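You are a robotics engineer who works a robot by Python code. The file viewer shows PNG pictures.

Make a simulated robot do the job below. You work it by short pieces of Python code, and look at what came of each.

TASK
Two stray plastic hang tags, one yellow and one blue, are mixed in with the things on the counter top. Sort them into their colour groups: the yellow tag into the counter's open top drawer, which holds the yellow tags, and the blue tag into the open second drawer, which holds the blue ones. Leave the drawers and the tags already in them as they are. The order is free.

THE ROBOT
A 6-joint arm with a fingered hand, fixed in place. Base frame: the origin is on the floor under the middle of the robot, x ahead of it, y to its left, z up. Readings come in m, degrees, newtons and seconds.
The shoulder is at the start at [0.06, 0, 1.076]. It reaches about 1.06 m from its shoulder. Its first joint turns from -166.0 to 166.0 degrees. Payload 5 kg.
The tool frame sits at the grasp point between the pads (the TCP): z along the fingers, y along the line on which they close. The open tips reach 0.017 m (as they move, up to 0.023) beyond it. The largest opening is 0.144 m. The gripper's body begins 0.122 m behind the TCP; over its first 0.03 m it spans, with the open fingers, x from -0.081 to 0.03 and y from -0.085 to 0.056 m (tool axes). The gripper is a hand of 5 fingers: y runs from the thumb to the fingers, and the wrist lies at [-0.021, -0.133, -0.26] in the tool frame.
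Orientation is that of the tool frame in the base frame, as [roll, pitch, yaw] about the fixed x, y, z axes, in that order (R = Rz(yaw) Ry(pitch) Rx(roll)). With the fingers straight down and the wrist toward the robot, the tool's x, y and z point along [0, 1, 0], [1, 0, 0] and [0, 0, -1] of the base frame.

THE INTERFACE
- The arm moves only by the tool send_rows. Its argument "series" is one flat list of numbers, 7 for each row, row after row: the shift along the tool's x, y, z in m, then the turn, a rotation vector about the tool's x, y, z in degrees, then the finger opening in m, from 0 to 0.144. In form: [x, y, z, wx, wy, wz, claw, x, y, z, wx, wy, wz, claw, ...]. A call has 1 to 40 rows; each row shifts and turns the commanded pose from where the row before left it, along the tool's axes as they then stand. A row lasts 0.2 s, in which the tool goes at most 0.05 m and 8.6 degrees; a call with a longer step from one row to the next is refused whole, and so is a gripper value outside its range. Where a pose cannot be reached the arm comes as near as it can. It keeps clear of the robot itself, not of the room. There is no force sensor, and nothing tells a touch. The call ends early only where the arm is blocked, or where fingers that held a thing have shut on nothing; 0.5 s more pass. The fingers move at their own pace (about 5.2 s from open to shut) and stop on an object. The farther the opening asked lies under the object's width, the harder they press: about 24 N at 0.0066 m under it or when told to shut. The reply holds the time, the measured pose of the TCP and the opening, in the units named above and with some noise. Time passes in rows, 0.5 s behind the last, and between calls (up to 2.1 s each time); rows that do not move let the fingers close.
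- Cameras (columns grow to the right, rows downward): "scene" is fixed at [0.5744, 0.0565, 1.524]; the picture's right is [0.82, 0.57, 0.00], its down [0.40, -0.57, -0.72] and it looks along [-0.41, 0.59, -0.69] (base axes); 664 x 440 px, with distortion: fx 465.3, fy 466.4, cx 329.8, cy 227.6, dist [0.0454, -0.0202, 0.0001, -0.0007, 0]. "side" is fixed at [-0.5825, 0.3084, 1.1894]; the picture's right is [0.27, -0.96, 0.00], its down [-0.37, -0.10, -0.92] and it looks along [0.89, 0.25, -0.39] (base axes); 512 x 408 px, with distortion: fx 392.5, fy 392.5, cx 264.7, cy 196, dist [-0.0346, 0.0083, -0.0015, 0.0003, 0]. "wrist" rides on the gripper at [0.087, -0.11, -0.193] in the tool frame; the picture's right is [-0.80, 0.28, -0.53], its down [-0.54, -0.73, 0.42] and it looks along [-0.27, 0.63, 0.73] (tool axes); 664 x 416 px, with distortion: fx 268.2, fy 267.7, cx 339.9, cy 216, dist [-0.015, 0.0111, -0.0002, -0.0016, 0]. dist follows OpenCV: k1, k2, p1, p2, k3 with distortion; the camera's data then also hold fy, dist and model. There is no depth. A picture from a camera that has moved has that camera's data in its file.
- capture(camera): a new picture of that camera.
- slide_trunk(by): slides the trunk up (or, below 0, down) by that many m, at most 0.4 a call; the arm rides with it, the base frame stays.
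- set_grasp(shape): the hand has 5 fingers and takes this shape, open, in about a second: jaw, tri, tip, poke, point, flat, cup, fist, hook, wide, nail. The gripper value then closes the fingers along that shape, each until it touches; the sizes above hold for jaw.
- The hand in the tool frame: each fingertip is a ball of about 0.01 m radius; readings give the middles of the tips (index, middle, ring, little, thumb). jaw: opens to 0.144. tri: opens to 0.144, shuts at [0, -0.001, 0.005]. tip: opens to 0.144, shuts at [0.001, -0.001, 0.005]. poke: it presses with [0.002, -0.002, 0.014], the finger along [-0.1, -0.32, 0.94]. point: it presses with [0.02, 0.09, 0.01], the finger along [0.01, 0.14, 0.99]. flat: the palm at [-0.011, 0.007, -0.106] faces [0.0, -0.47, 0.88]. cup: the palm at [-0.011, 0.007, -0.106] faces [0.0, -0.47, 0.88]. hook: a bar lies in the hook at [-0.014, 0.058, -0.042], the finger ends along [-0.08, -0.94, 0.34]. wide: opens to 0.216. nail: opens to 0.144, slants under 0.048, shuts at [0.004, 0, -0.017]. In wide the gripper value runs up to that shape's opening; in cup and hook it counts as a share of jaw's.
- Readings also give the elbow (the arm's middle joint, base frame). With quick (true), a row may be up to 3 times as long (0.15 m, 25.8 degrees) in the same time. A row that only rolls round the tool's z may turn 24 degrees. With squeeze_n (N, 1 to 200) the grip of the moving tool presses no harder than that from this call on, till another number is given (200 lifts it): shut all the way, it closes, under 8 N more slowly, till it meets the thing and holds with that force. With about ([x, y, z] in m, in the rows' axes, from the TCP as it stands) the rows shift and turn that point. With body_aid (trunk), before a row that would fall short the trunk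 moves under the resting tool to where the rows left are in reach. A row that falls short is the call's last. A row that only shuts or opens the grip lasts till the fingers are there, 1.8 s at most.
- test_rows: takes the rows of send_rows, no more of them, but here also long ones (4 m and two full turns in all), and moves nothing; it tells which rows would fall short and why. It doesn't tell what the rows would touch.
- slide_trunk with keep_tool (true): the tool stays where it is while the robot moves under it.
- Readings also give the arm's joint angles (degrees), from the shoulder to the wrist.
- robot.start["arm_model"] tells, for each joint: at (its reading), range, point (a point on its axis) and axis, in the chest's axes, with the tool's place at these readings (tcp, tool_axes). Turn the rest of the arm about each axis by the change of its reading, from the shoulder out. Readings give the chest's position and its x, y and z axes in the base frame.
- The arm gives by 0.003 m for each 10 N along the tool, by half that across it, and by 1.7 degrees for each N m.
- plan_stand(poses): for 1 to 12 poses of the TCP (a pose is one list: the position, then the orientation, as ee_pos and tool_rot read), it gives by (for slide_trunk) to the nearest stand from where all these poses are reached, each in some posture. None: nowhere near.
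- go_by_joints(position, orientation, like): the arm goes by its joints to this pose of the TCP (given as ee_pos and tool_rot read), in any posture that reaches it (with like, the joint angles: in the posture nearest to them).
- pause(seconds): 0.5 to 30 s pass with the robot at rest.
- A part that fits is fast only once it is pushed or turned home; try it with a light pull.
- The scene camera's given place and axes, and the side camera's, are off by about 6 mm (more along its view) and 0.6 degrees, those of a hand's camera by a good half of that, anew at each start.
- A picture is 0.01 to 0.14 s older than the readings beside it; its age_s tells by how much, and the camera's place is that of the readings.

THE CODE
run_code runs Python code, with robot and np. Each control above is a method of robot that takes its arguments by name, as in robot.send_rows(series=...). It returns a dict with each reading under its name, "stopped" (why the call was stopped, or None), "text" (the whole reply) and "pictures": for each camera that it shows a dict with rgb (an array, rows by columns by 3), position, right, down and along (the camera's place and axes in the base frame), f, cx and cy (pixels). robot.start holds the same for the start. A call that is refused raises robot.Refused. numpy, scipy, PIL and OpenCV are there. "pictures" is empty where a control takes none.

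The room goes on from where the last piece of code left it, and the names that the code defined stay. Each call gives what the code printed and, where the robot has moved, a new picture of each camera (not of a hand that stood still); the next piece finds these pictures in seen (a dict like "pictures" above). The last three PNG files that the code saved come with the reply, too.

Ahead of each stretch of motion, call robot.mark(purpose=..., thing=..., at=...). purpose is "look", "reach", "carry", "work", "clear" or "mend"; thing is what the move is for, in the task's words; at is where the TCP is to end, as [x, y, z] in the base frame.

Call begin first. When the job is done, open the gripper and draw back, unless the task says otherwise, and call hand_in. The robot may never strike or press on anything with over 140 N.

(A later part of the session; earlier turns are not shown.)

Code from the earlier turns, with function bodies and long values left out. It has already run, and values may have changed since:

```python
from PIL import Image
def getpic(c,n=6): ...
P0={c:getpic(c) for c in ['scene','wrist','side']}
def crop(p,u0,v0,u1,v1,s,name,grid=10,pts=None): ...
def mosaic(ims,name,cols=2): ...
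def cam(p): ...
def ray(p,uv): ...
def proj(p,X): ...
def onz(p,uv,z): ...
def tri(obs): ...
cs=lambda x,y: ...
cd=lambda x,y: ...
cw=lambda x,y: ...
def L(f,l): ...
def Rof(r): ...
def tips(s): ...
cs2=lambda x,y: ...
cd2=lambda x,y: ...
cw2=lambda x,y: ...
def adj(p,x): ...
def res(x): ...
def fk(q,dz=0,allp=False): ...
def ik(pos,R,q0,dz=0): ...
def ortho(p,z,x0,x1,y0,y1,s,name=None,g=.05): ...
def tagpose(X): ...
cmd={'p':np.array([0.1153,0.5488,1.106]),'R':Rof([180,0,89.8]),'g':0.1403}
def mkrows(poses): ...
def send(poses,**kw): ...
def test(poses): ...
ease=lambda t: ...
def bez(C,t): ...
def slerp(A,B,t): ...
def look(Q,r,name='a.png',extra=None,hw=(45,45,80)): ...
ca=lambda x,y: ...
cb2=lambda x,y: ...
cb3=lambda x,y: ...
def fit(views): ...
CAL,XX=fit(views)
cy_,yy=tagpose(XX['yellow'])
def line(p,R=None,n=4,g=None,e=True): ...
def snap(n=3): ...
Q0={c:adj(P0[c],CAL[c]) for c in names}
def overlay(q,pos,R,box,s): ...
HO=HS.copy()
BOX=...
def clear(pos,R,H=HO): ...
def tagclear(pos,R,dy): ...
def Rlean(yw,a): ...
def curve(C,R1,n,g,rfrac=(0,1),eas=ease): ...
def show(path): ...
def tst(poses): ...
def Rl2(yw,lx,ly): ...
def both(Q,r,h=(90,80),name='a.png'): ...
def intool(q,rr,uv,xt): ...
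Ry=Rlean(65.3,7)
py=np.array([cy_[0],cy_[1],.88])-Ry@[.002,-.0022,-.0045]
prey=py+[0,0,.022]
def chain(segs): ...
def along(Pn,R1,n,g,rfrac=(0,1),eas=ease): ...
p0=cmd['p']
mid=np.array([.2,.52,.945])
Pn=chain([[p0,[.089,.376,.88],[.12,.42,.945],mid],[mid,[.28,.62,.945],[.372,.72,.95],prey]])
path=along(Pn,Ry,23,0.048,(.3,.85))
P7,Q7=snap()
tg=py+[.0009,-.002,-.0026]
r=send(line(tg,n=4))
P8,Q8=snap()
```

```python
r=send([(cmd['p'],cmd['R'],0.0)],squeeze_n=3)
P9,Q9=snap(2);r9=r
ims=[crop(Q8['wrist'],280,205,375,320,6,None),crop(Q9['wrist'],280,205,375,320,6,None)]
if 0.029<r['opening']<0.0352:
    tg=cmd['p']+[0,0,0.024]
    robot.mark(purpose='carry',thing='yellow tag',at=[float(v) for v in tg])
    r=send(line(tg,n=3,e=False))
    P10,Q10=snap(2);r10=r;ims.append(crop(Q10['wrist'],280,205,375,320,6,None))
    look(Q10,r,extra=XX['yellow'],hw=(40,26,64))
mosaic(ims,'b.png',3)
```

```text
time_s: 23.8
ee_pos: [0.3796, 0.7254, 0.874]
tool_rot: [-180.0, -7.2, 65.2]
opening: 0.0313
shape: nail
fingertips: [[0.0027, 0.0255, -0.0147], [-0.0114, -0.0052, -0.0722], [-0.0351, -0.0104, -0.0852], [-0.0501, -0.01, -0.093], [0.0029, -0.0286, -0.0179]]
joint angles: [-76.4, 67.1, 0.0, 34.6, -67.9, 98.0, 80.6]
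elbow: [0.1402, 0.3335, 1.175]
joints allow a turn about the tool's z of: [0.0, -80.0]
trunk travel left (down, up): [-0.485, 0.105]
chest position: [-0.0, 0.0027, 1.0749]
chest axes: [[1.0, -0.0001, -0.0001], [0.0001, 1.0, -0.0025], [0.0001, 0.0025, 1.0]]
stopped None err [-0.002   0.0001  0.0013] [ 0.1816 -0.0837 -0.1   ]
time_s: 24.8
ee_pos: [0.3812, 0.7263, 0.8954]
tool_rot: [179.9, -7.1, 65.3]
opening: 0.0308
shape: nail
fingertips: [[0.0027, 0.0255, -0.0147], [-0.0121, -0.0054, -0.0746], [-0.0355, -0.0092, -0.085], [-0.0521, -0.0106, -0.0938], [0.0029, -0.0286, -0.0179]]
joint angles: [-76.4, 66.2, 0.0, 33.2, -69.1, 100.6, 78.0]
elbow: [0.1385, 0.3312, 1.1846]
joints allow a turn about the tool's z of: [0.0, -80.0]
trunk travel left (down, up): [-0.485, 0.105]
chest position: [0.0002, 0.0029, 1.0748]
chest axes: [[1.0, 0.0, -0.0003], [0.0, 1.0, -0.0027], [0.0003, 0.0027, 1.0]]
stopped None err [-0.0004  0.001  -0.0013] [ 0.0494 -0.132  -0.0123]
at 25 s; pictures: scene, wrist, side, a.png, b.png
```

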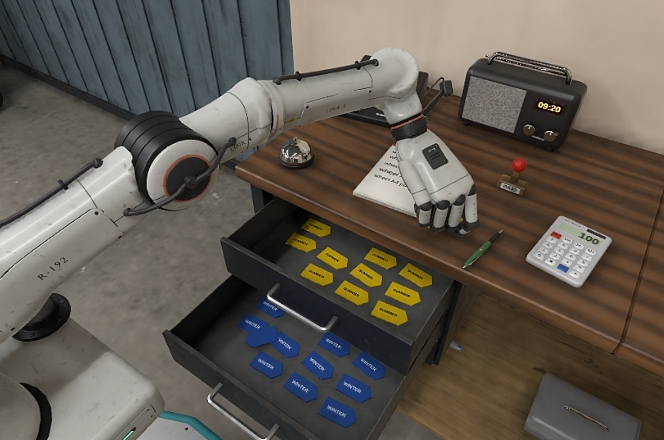

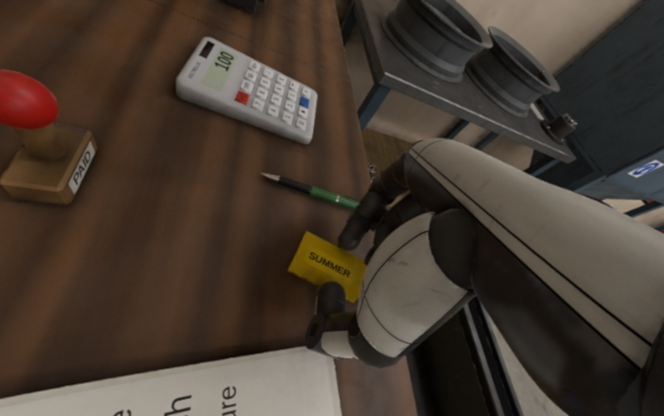

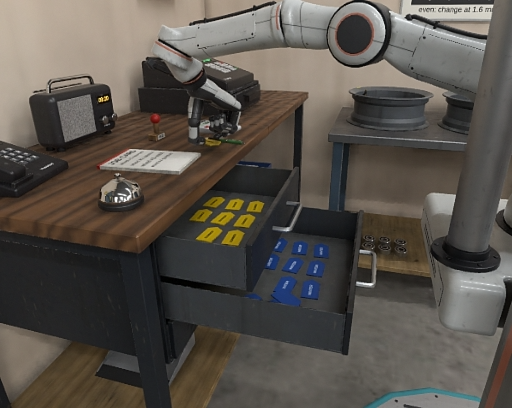

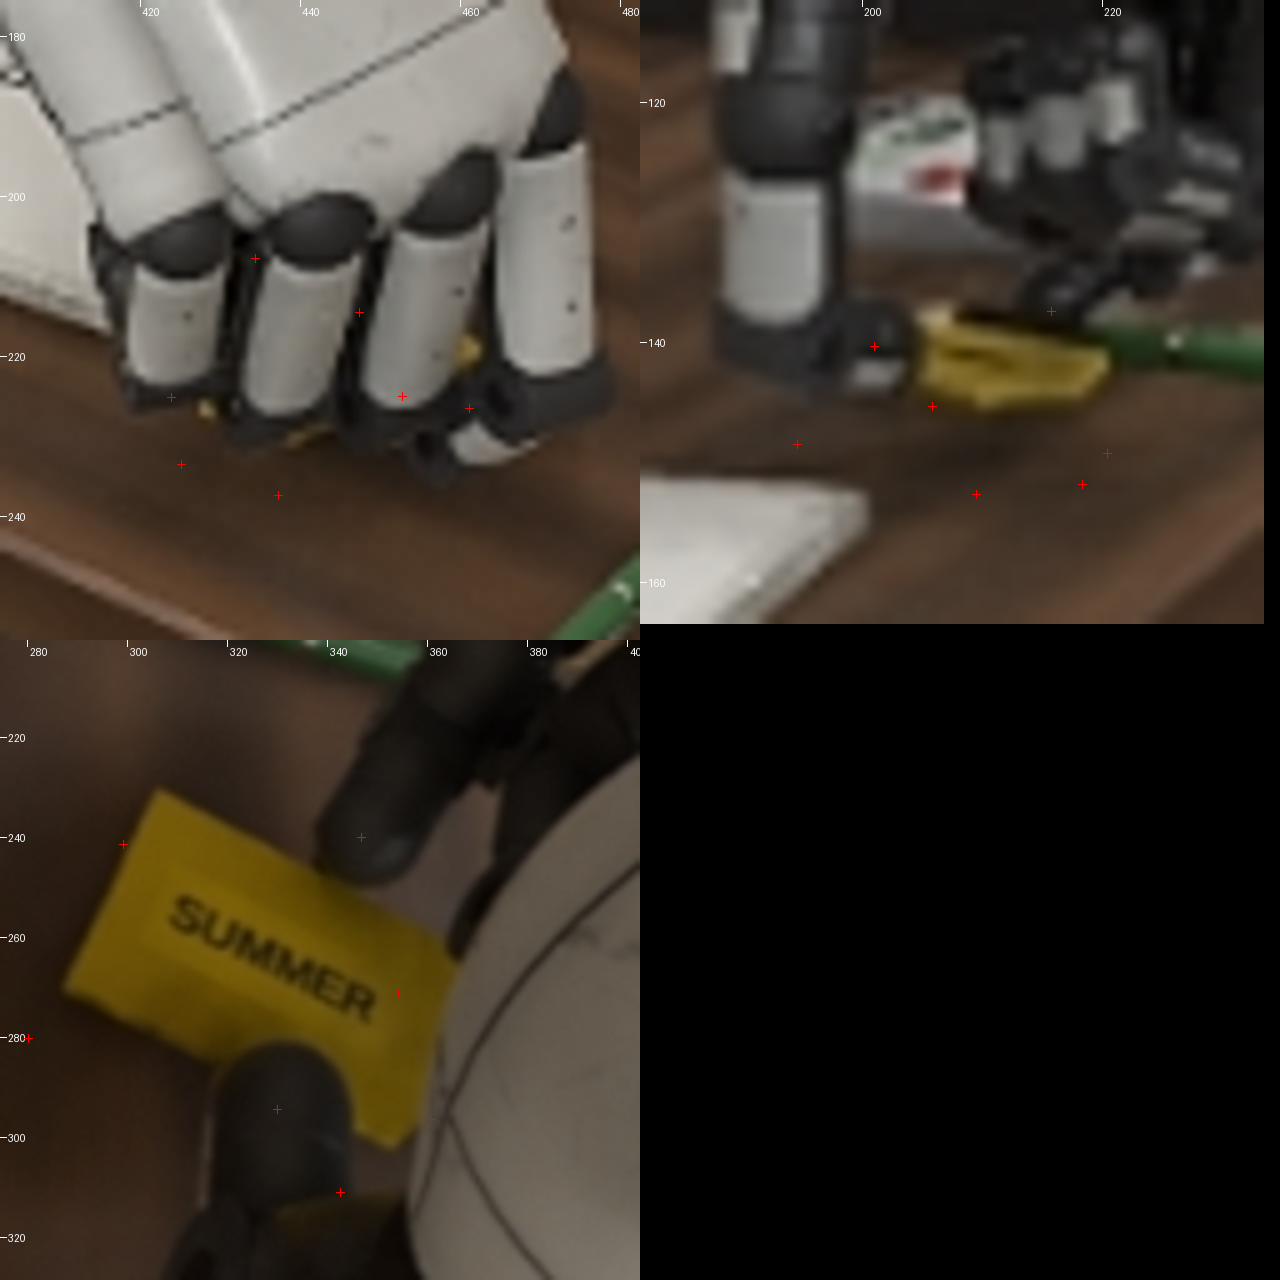

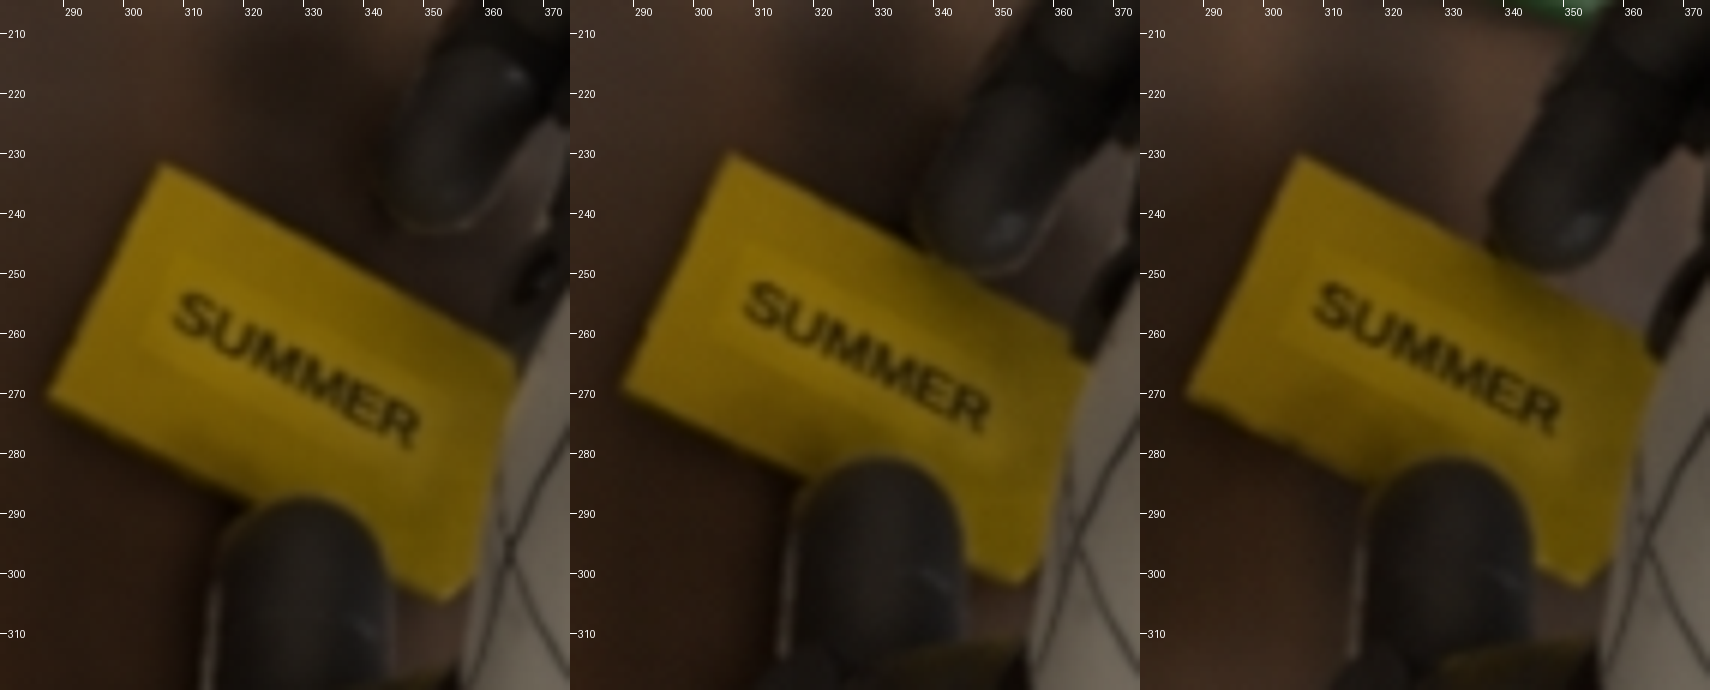

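```python
HO[1]=[.003,-.062,-.028,.013]
BOX['card']=([.16,.715,.88],[.33,.94,.89]);BOX['pen']=([.45,.645,.88],[.49,.79,.892])
Rt=Rl2(112,1.5,2.5);pt=np.array([.089,.575,.7345])
p0=cmd['p'];m1=np.array([.30,.605,.912]);m2=np.array([.15,.572,.842])
Pn=chain([[p0,[.378,.70,.915],[.345,.635,.92],m1],[m1,[.255,.575,.904],[.19,.572,.86],m2],[m2,[.10,.572,.82],[.089,.575,.81],pt]])
path=along(Pn,Rt,15,0.0,(.05,.75))
show(path);print(tagclear(pt,Rt,.187),clear(pt,Rt));test(path)
TY=np.array([[.034,-.021,-.0005],[.034,.019,-.0005],[-.04,0,-.0095],[.003,.02,-.005],[.003,-.02,-.005]])
print(pt+TY@Rt.T)
```

```text
[0.381 0.72  0.9  ] card (0.022, 0) [-76.  66.   0.  34. -69. 100.  78.] 0.0
[0.376 0.706 0.906] card (0.026, 0) [-76.  59.   0.  45. -67.  95.  81.] 0.0
[0.366 0.683 0.912] card (0.033, 0) [-77.  51.   0.  58. -65.  88.  84.] 0.0
[0.349 0.656 0.915] counter (0.04, 5) [-77.  44.   0.  71. -64.  80.  86.] 0.0
[0.325 0.626 0.915] counter (0.044, 0) [-78.  36.   0.  82. -63.  73.  88.] 0.0
[0.291 0.6   0.91 ] counter (0.054, 5) [-80.  31.   0.  92. -63.  68.  88.] 0.0
[0.252 0.584 0.895] counter (0.055, 5) [-83.  27.   0.  99. -63.  63.  90.] 0.0
[0.212 0.576 0.875] counter (0.049, 6) [-87.  26.   0. 104. -63.  59.  91.] 0.0
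[0.173 0.572 0.853] counter (0.037, 7) [-90.  27.   0. 107. -64.  56.  93.] 0.0
[0.134 0.572 0.835] counter (0.03, 7) [-94.  28.   0. 107. -64.  55.  95.] 0.0
[0.104 0.573 0.812] counter (0.027, 7) [-97.  31.   0. 107. -65.  54.  98.] 0.0
[0.092 0.574 0.782] tfront (0.016, 11) [-98.  35.   0. 106. -66.  52. 102.] 0.0
[0.089 0.575 0.757] tfront (0.012, 12) [-99.  38.   0. 106. -68.  51. 106.] 0.0
[0.089 0.575 0.74 ] tfront (0.012, 12) [-99.  40.   0. 105. -69.  50. 108.] 0.0
[0.089 0.575 0.734] tfront (0.012, 12) [-99.  41.   0. 105. -69.  49. 109.] 0.0
0.008226316315758772 {'counter': (0.028, 8), 'tfront': (0.012, 12), 'tside': (0.012, 2), 'tsideR': (0.274, 7), 'handle': (0.025, 11), 'sfront': (0.213, 11), 'sside': (0.047, 1), 'bell': (0.057, 21), 'leg': (0.065, 21), 'card': (0.108, 8), 'pen': (0.306, 7)}
max step 0.04581137328376193 6.726494592462636 15
every row is in reach
fingertips at the last pose, as now bent (base frame): [[0.111, 0.587, 0.747], [0.09, 0.565, 0.809], [0.096, 0.543, 0.821], [0.101, 0.527, 0.829], [0.061, 0.567, 0.751]]
[[0.0568 0.5987 0.7348]
 [0.0939 0.6136 0.7332]
 [0.1042 0.5384 0.7452]
 [0.1065 0.5855 0.7386]
 [0.0695 0.5705 0.7402]]
at 25 s; pictures: scene, wrist, side
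```

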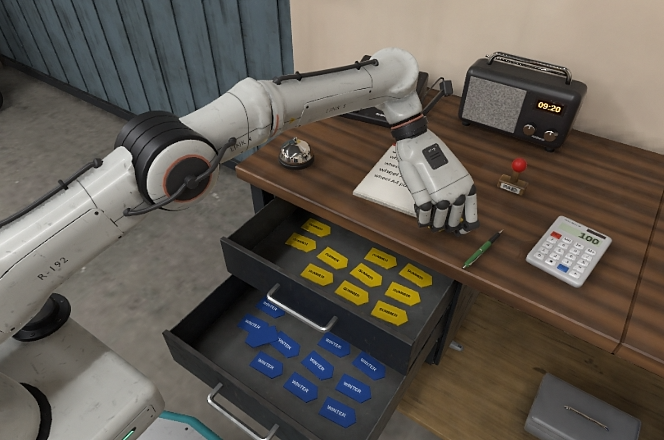

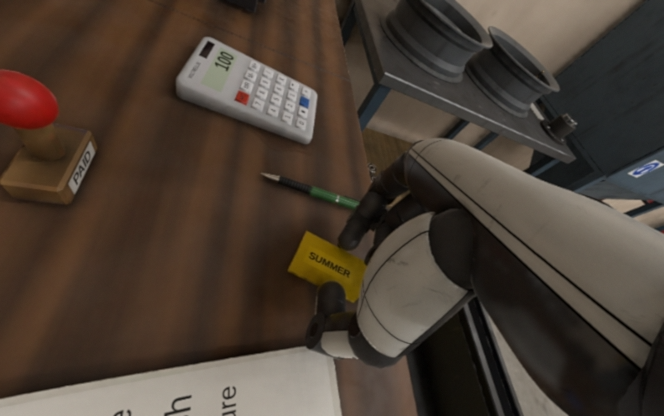

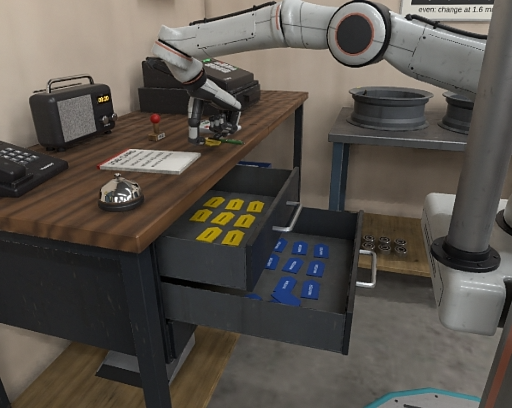

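```python
pt=np.array([.089,.575,.7365])
Pn=chain([[p0,[.378,.70,.915],[.345,.635,.92],m1],[m1,[.255,.575,.904],[.19,.572,.86],m2],[m2,[.10,.572,.82],[.089,.575,.81],pt]])
path=along(Pn,Rt,15,0.0,(.05,.75))
robot.mark(purpose='carry',thing='yellow tag',at=[float(v) for v in pt])
r=send(path)
P11,Q11=snap(2);both(Q11,r)
crop(Q11['wrist'],200,130,420,380,4,'b.png',20,proj(Q11['wrist'],np.r_[XX['Y1'],XX['Y2']]))
```

```text
time_s: 29.0
ee_pos: [0.0893, 0.5741, 0.7364]
tool_rot: [-177.6, 1.7, 112.1]
opening: 0.0308
shape: nail
fingertips: [[0.0027, 0.0255, -0.0147], [-0.0121, -0.0054, -0.0746], [-0.0355, -0.0092, -0.085], [-0.0521, -0.0106, -0.0938], [0.0029, -0.0286, -0.0179]]
joint angles: [-98.6, 40.2, 0.0, 105.7, -69.1, 49.0, 109.0]
elbow: [0.0205, 0.2533, 1.3231]
joints allow a turn about the tool's z of: [150.0, -50.0]
trunk travel left (down, up): [-0.485, 0.105]
chest position: [0.0003, 0.0023, 1.0751]
chest axes: [[1.0, 0.0, 0.0006], [0.0, 1.0, -0.0022], [-0.0006, 0.0022, 1.0]]
stopped None err [ 0.0003 -0.0009 -0.0001] [0.0245 0.0876 0.0622]
at 29 s; pictures: scene, wrist, side, a.png, b.png
```

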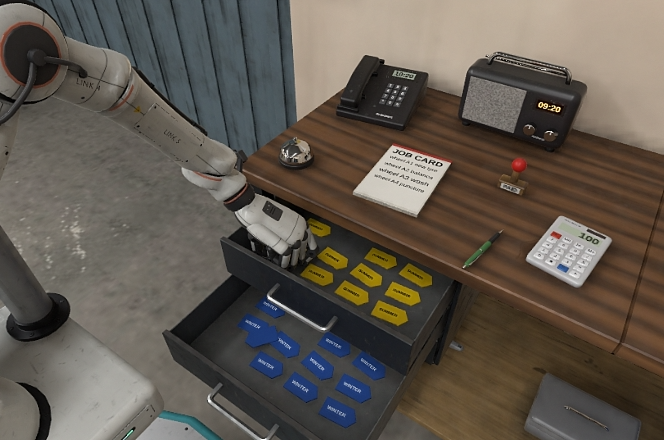

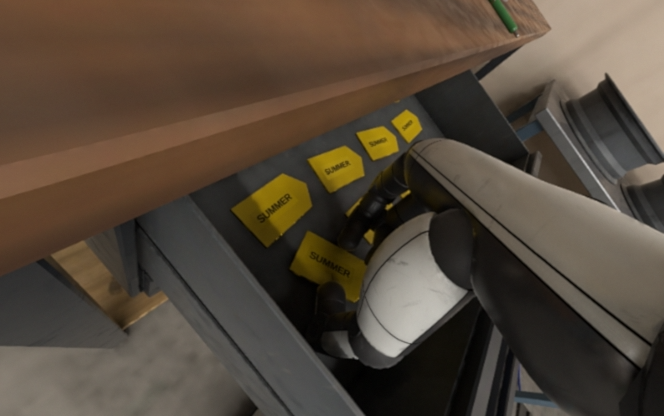

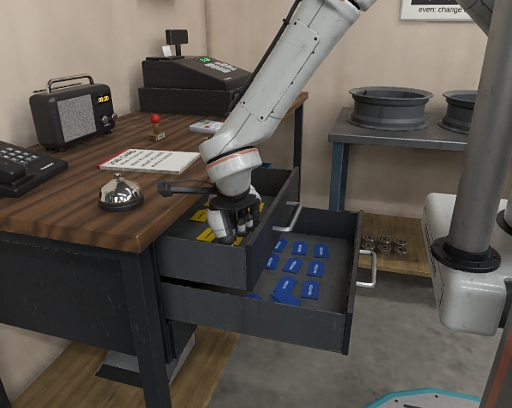

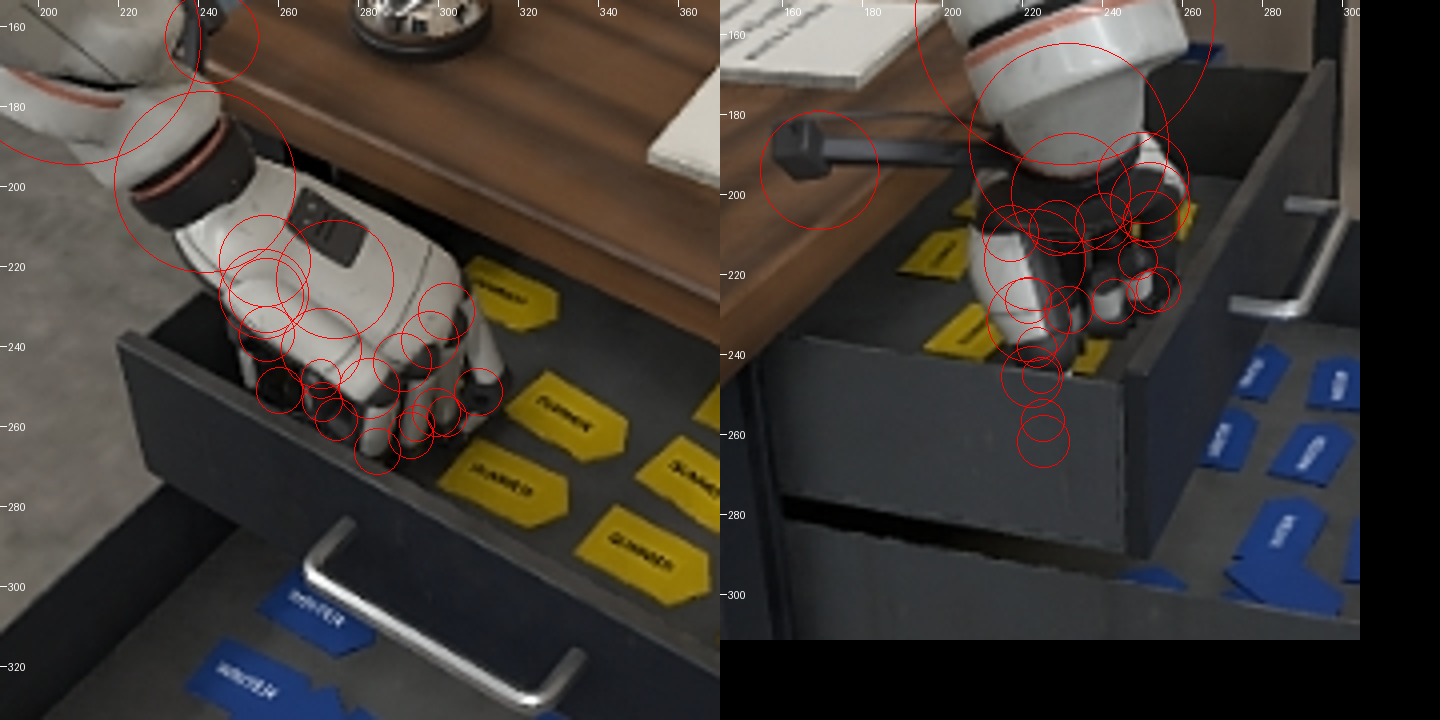

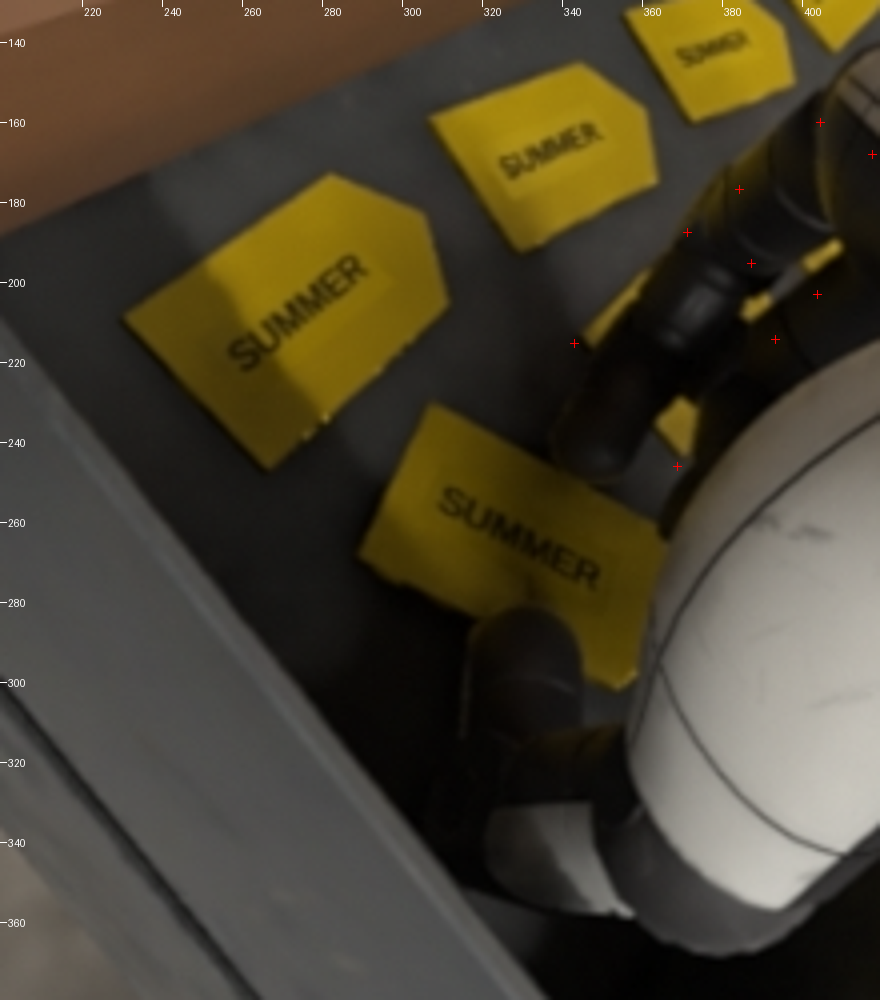

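```python
end=np.array([.11,.555,1.0])
robot.mark(purpose='clear',thing='yellow tag',at=[float(v) for v in end])
r=send([(cmd['p'],cmd['R'],0.046)])
P12,Q12=snap(2)
crop(Q12['wrist'],200,130,420,380,4,'b.png',20)
Pn=chain([[cmd['p'],[.09,.576,.88],[.092,.575,.92],end]])
path=along(Pn,cmd['R'],10,0.046);show(path);print(tst(path))
```

```text
time_s: 30.5
ee_pos: [0.0894, 0.5741, 0.7364]
tool_rot: [-177.6, 1.7, 112.1]
opening: 0.0442
shape: nail
fingertips: [[0.0011, 0.0335, -0.016], [-0.012, -0.0055, -0.0666], [-0.035, -0.0098, -0.0786], [-0.0522, -0.0114, -0.0889], [0.0011, -0.0344, -0.0176]]
joint angles: [-98.6, 40.2, 0.0, 105.7, -69.1, 49.0, 109.0]
elbow: [0.0205, 0.2533, 1.3231]
joints allow a turn about the tool's z of: [150.0, -50.0]
trunk travel left (down, up): [-0.485, 0.105]
chest position: [0.0003, 0.0023, 1.0751]
chest axes: [[1.0, 0.0, 0.0006], [0.0, 1.0, -0.0022], [-0.0006, 0.0022, 1.0]]
stopped None err [ 0.0004 -0.0009 -0.0001] [0.0245 0.0876 0.0622]
[0.089 0.575 0.744] tfront (0.012, 12) [-99.  39.   0. 105. -69.  50. 108.] 0.0
[0.089 0.575 0.764] tside (0.012, 2) [-99.  37.   0. 106. -67.  51. 105.] 0.0
[0.09  0.575 0.794] tside (0.017, 1) [-99.  34.   0. 106. -65.  53. 101.] 0.0
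[0.09  0.575 0.83 ] counter (0.025, 7) [-99.  30.   0. 106. -63.  56.  96.] 0.0
[0.092 0.574 0.87 ] counter (0.037, 7) [-98.  26.   0. 106. -62.  60.  90.] 0.0
[0.095 0.571 0.909] counter (0.062, 6) [-98.  22.   0. 105. -61.  64.  85.] 0.0
[0.099 0.567 0.945] counter (0.091, 5) [-98.  18.   0. 105. -60.  67.  80.] 0.0
[0.104 0.561 0.974] counter (0.118, 5) [-97.  15.   0. 104. -60.  70.  76.] 0.0
[0.108 0.557 0.993] counter (0.137, 5) [-97.  13.   0. 104. -59.  72.  74.] 0.0
[0.11  0.555 1.   ] counter (0.144, 5) [-97.  12.   0. 104. -59.  72.  73.] 0.0
every row is in reach
at 30 s; pictures: scene, wrist, side, b.png
```

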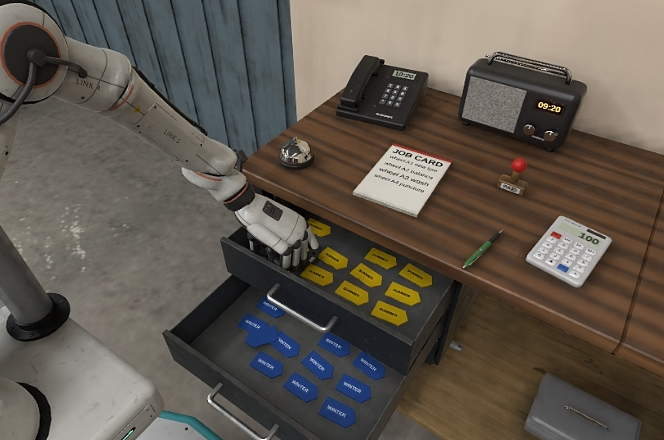

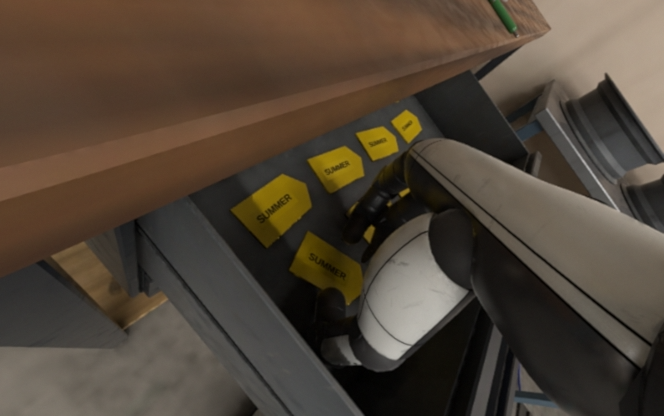

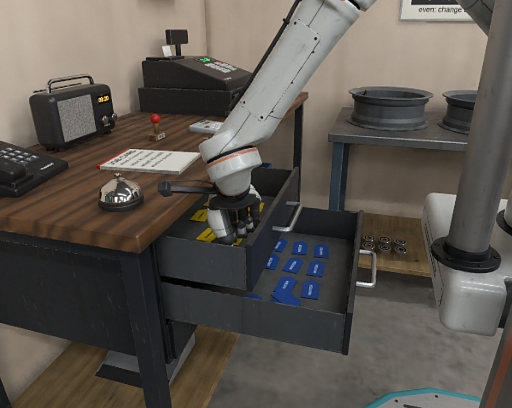

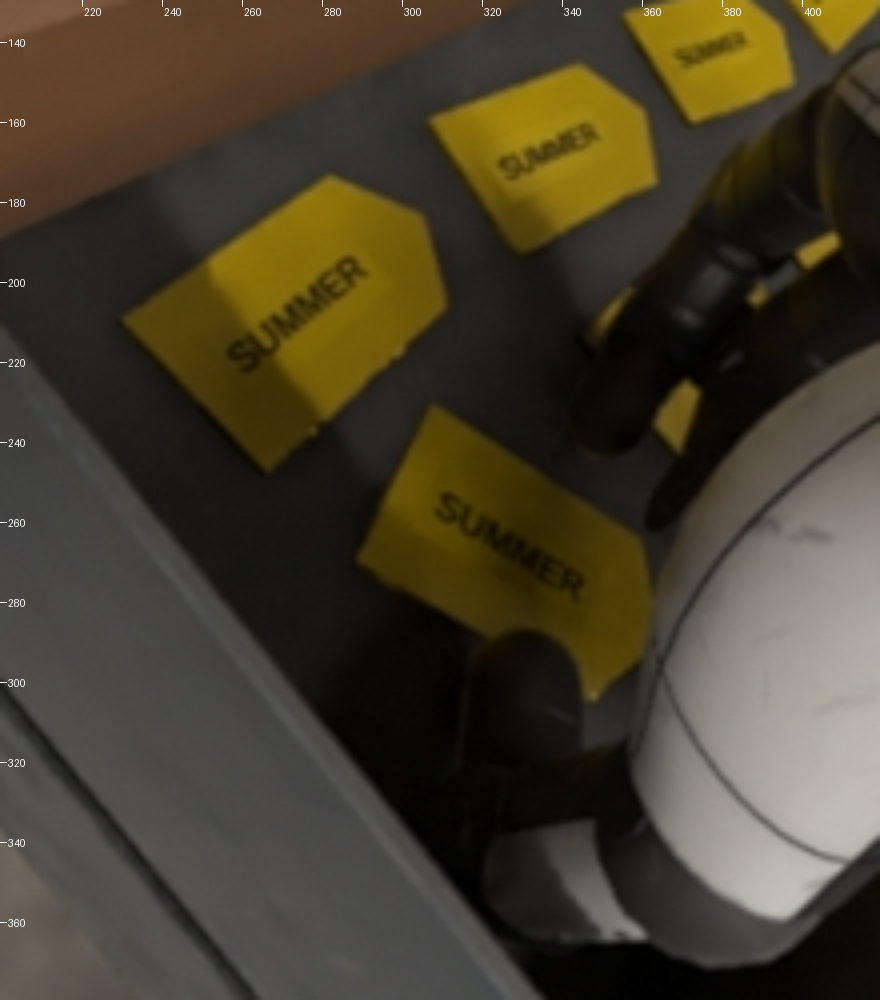

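```python
end=np.array([.11,.555,1.03])
robot.mark(purpose='clear',thing='yellow tag',at=[float(v) for v in end])
Pn=chain([[cmd['p'],[.09,.576,.88],[.092,.575,.94],end]])
path=[(p,R,0.046 if p[2]<.89 else 0.08) for p,R,g in along(Pn,cmd['R'],11,0.046)]
r=send(path)
P13,Q13=snap(4)
mosaic([ortho(Q['scene'],z,-.05,.5,y,y+.32,.0008) for z,y in [(.885,.63),(.7371,.46),(.6253,.27)] for Q in (Q0,Q13)],'a.png')
d=[Image.fromarray(np.clip(np.abs(P13[c]['rgb'].astype(int)-P0[c]['rgb'])*3,0,255).astype(np.uint8)) for c in ('scene','side')];mosaic(d,'b.png')
```

```text
time_s: 33.2
ee_pos: [0.1094, 0.5553, 1.0279]
tool_rot: [-177.8, 2.0, 111.9]
opening: 0.0801
shape: nail
fingertips: [[0.0002, 0.0499, 0.0056], [-0.012, -0.0055, -0.0666], [-0.0359, -0.01, -0.0778], [-0.0526, -0.0124, -0.0876], [-0.0001, -0.0521, 0.0045]]
joint angles: [-96.9, 10.9, 0.0, 101.6, -59.5, 76.3, 68.7]
elbow: [0.0464, 0.1045, 1.4137]
joints allow a turn about the tool's z of: [90.0, -180.0]
trunk travel left (down, up): [-0.485, 0.105]
chest position: [0.0004, 0.002, 1.075]
chest axes: [[1.0, 0.0, 0.0005], [0.0, 1.0, -0.0018], [-0.0005, 0.0018, 1.0]]
stopped None err [-0.0006  0.0003 -0.0021] [-0.1788 -0.2101 -0.1315]
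at 33 s; pictures: scene, wrist, side, a.png, b.png
```

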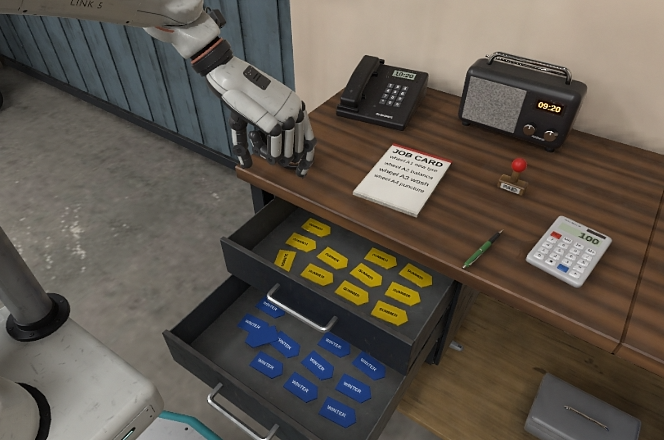

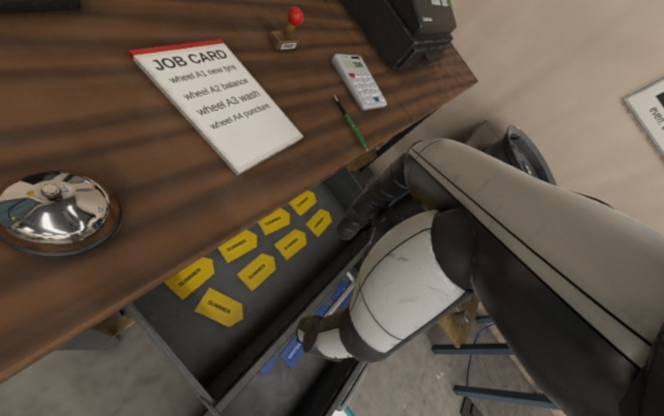

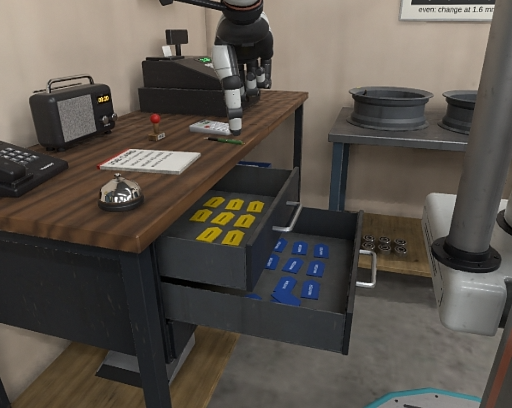

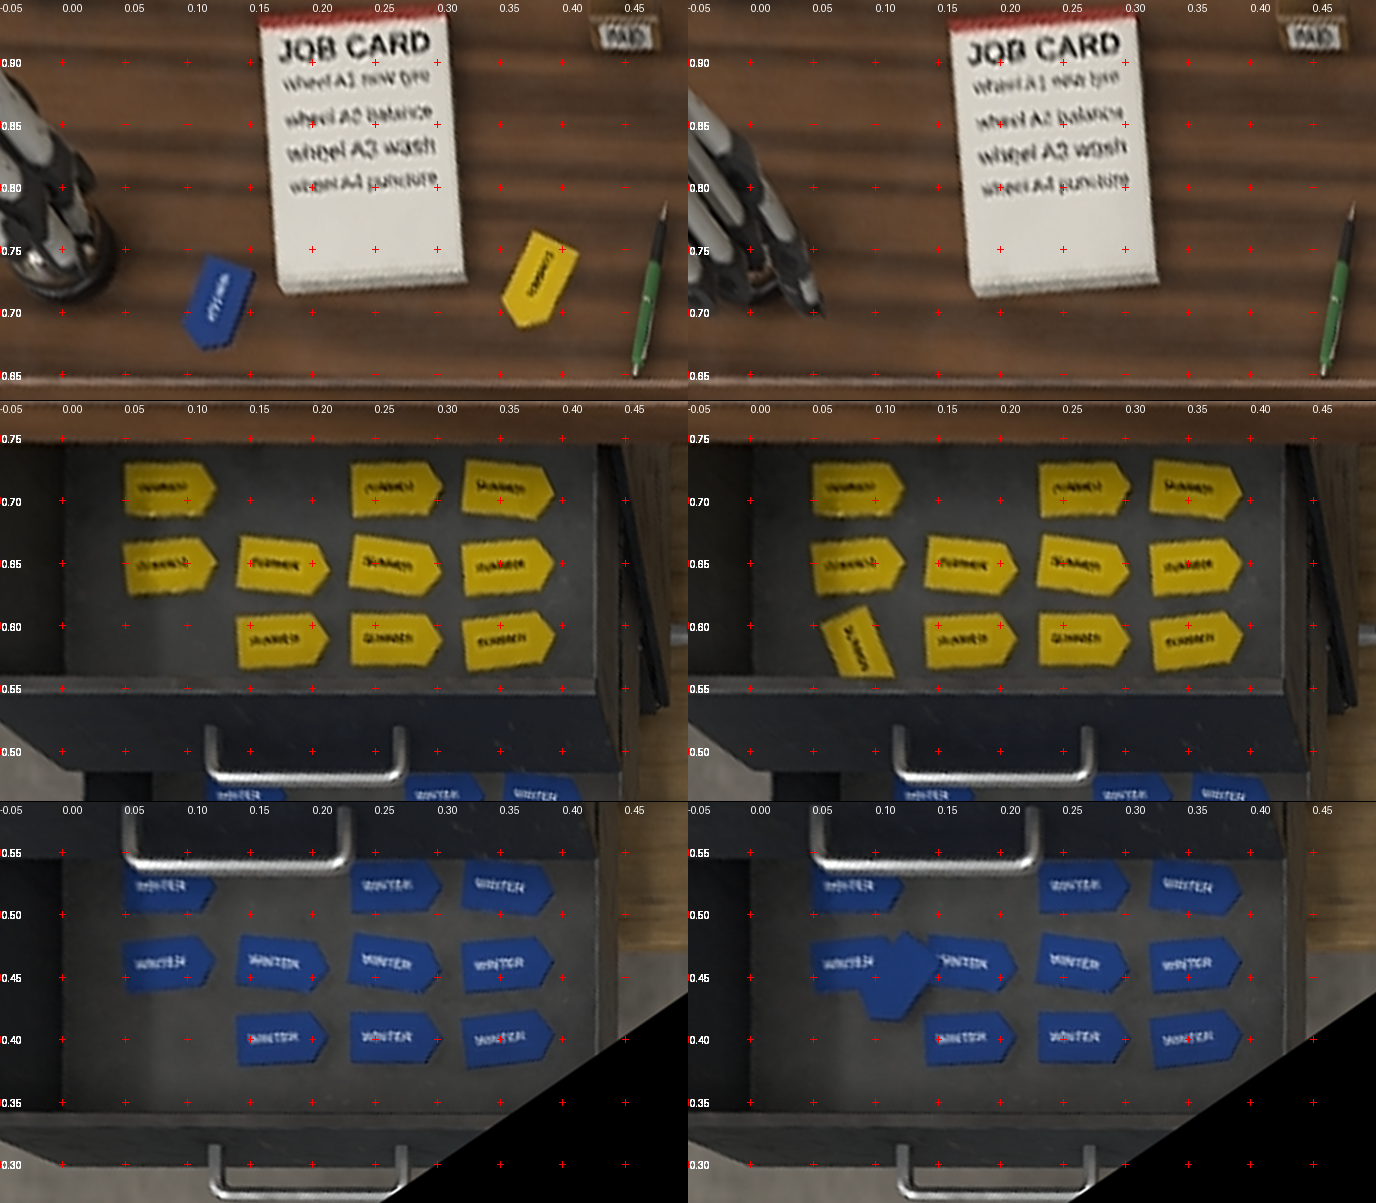

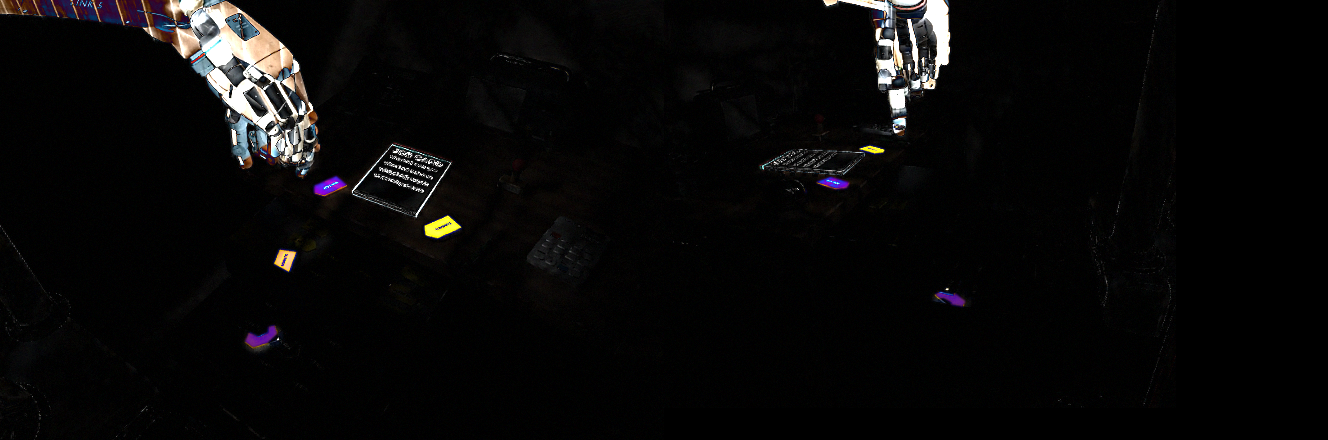

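Request:
hand_in()

```text
Handed in.
```

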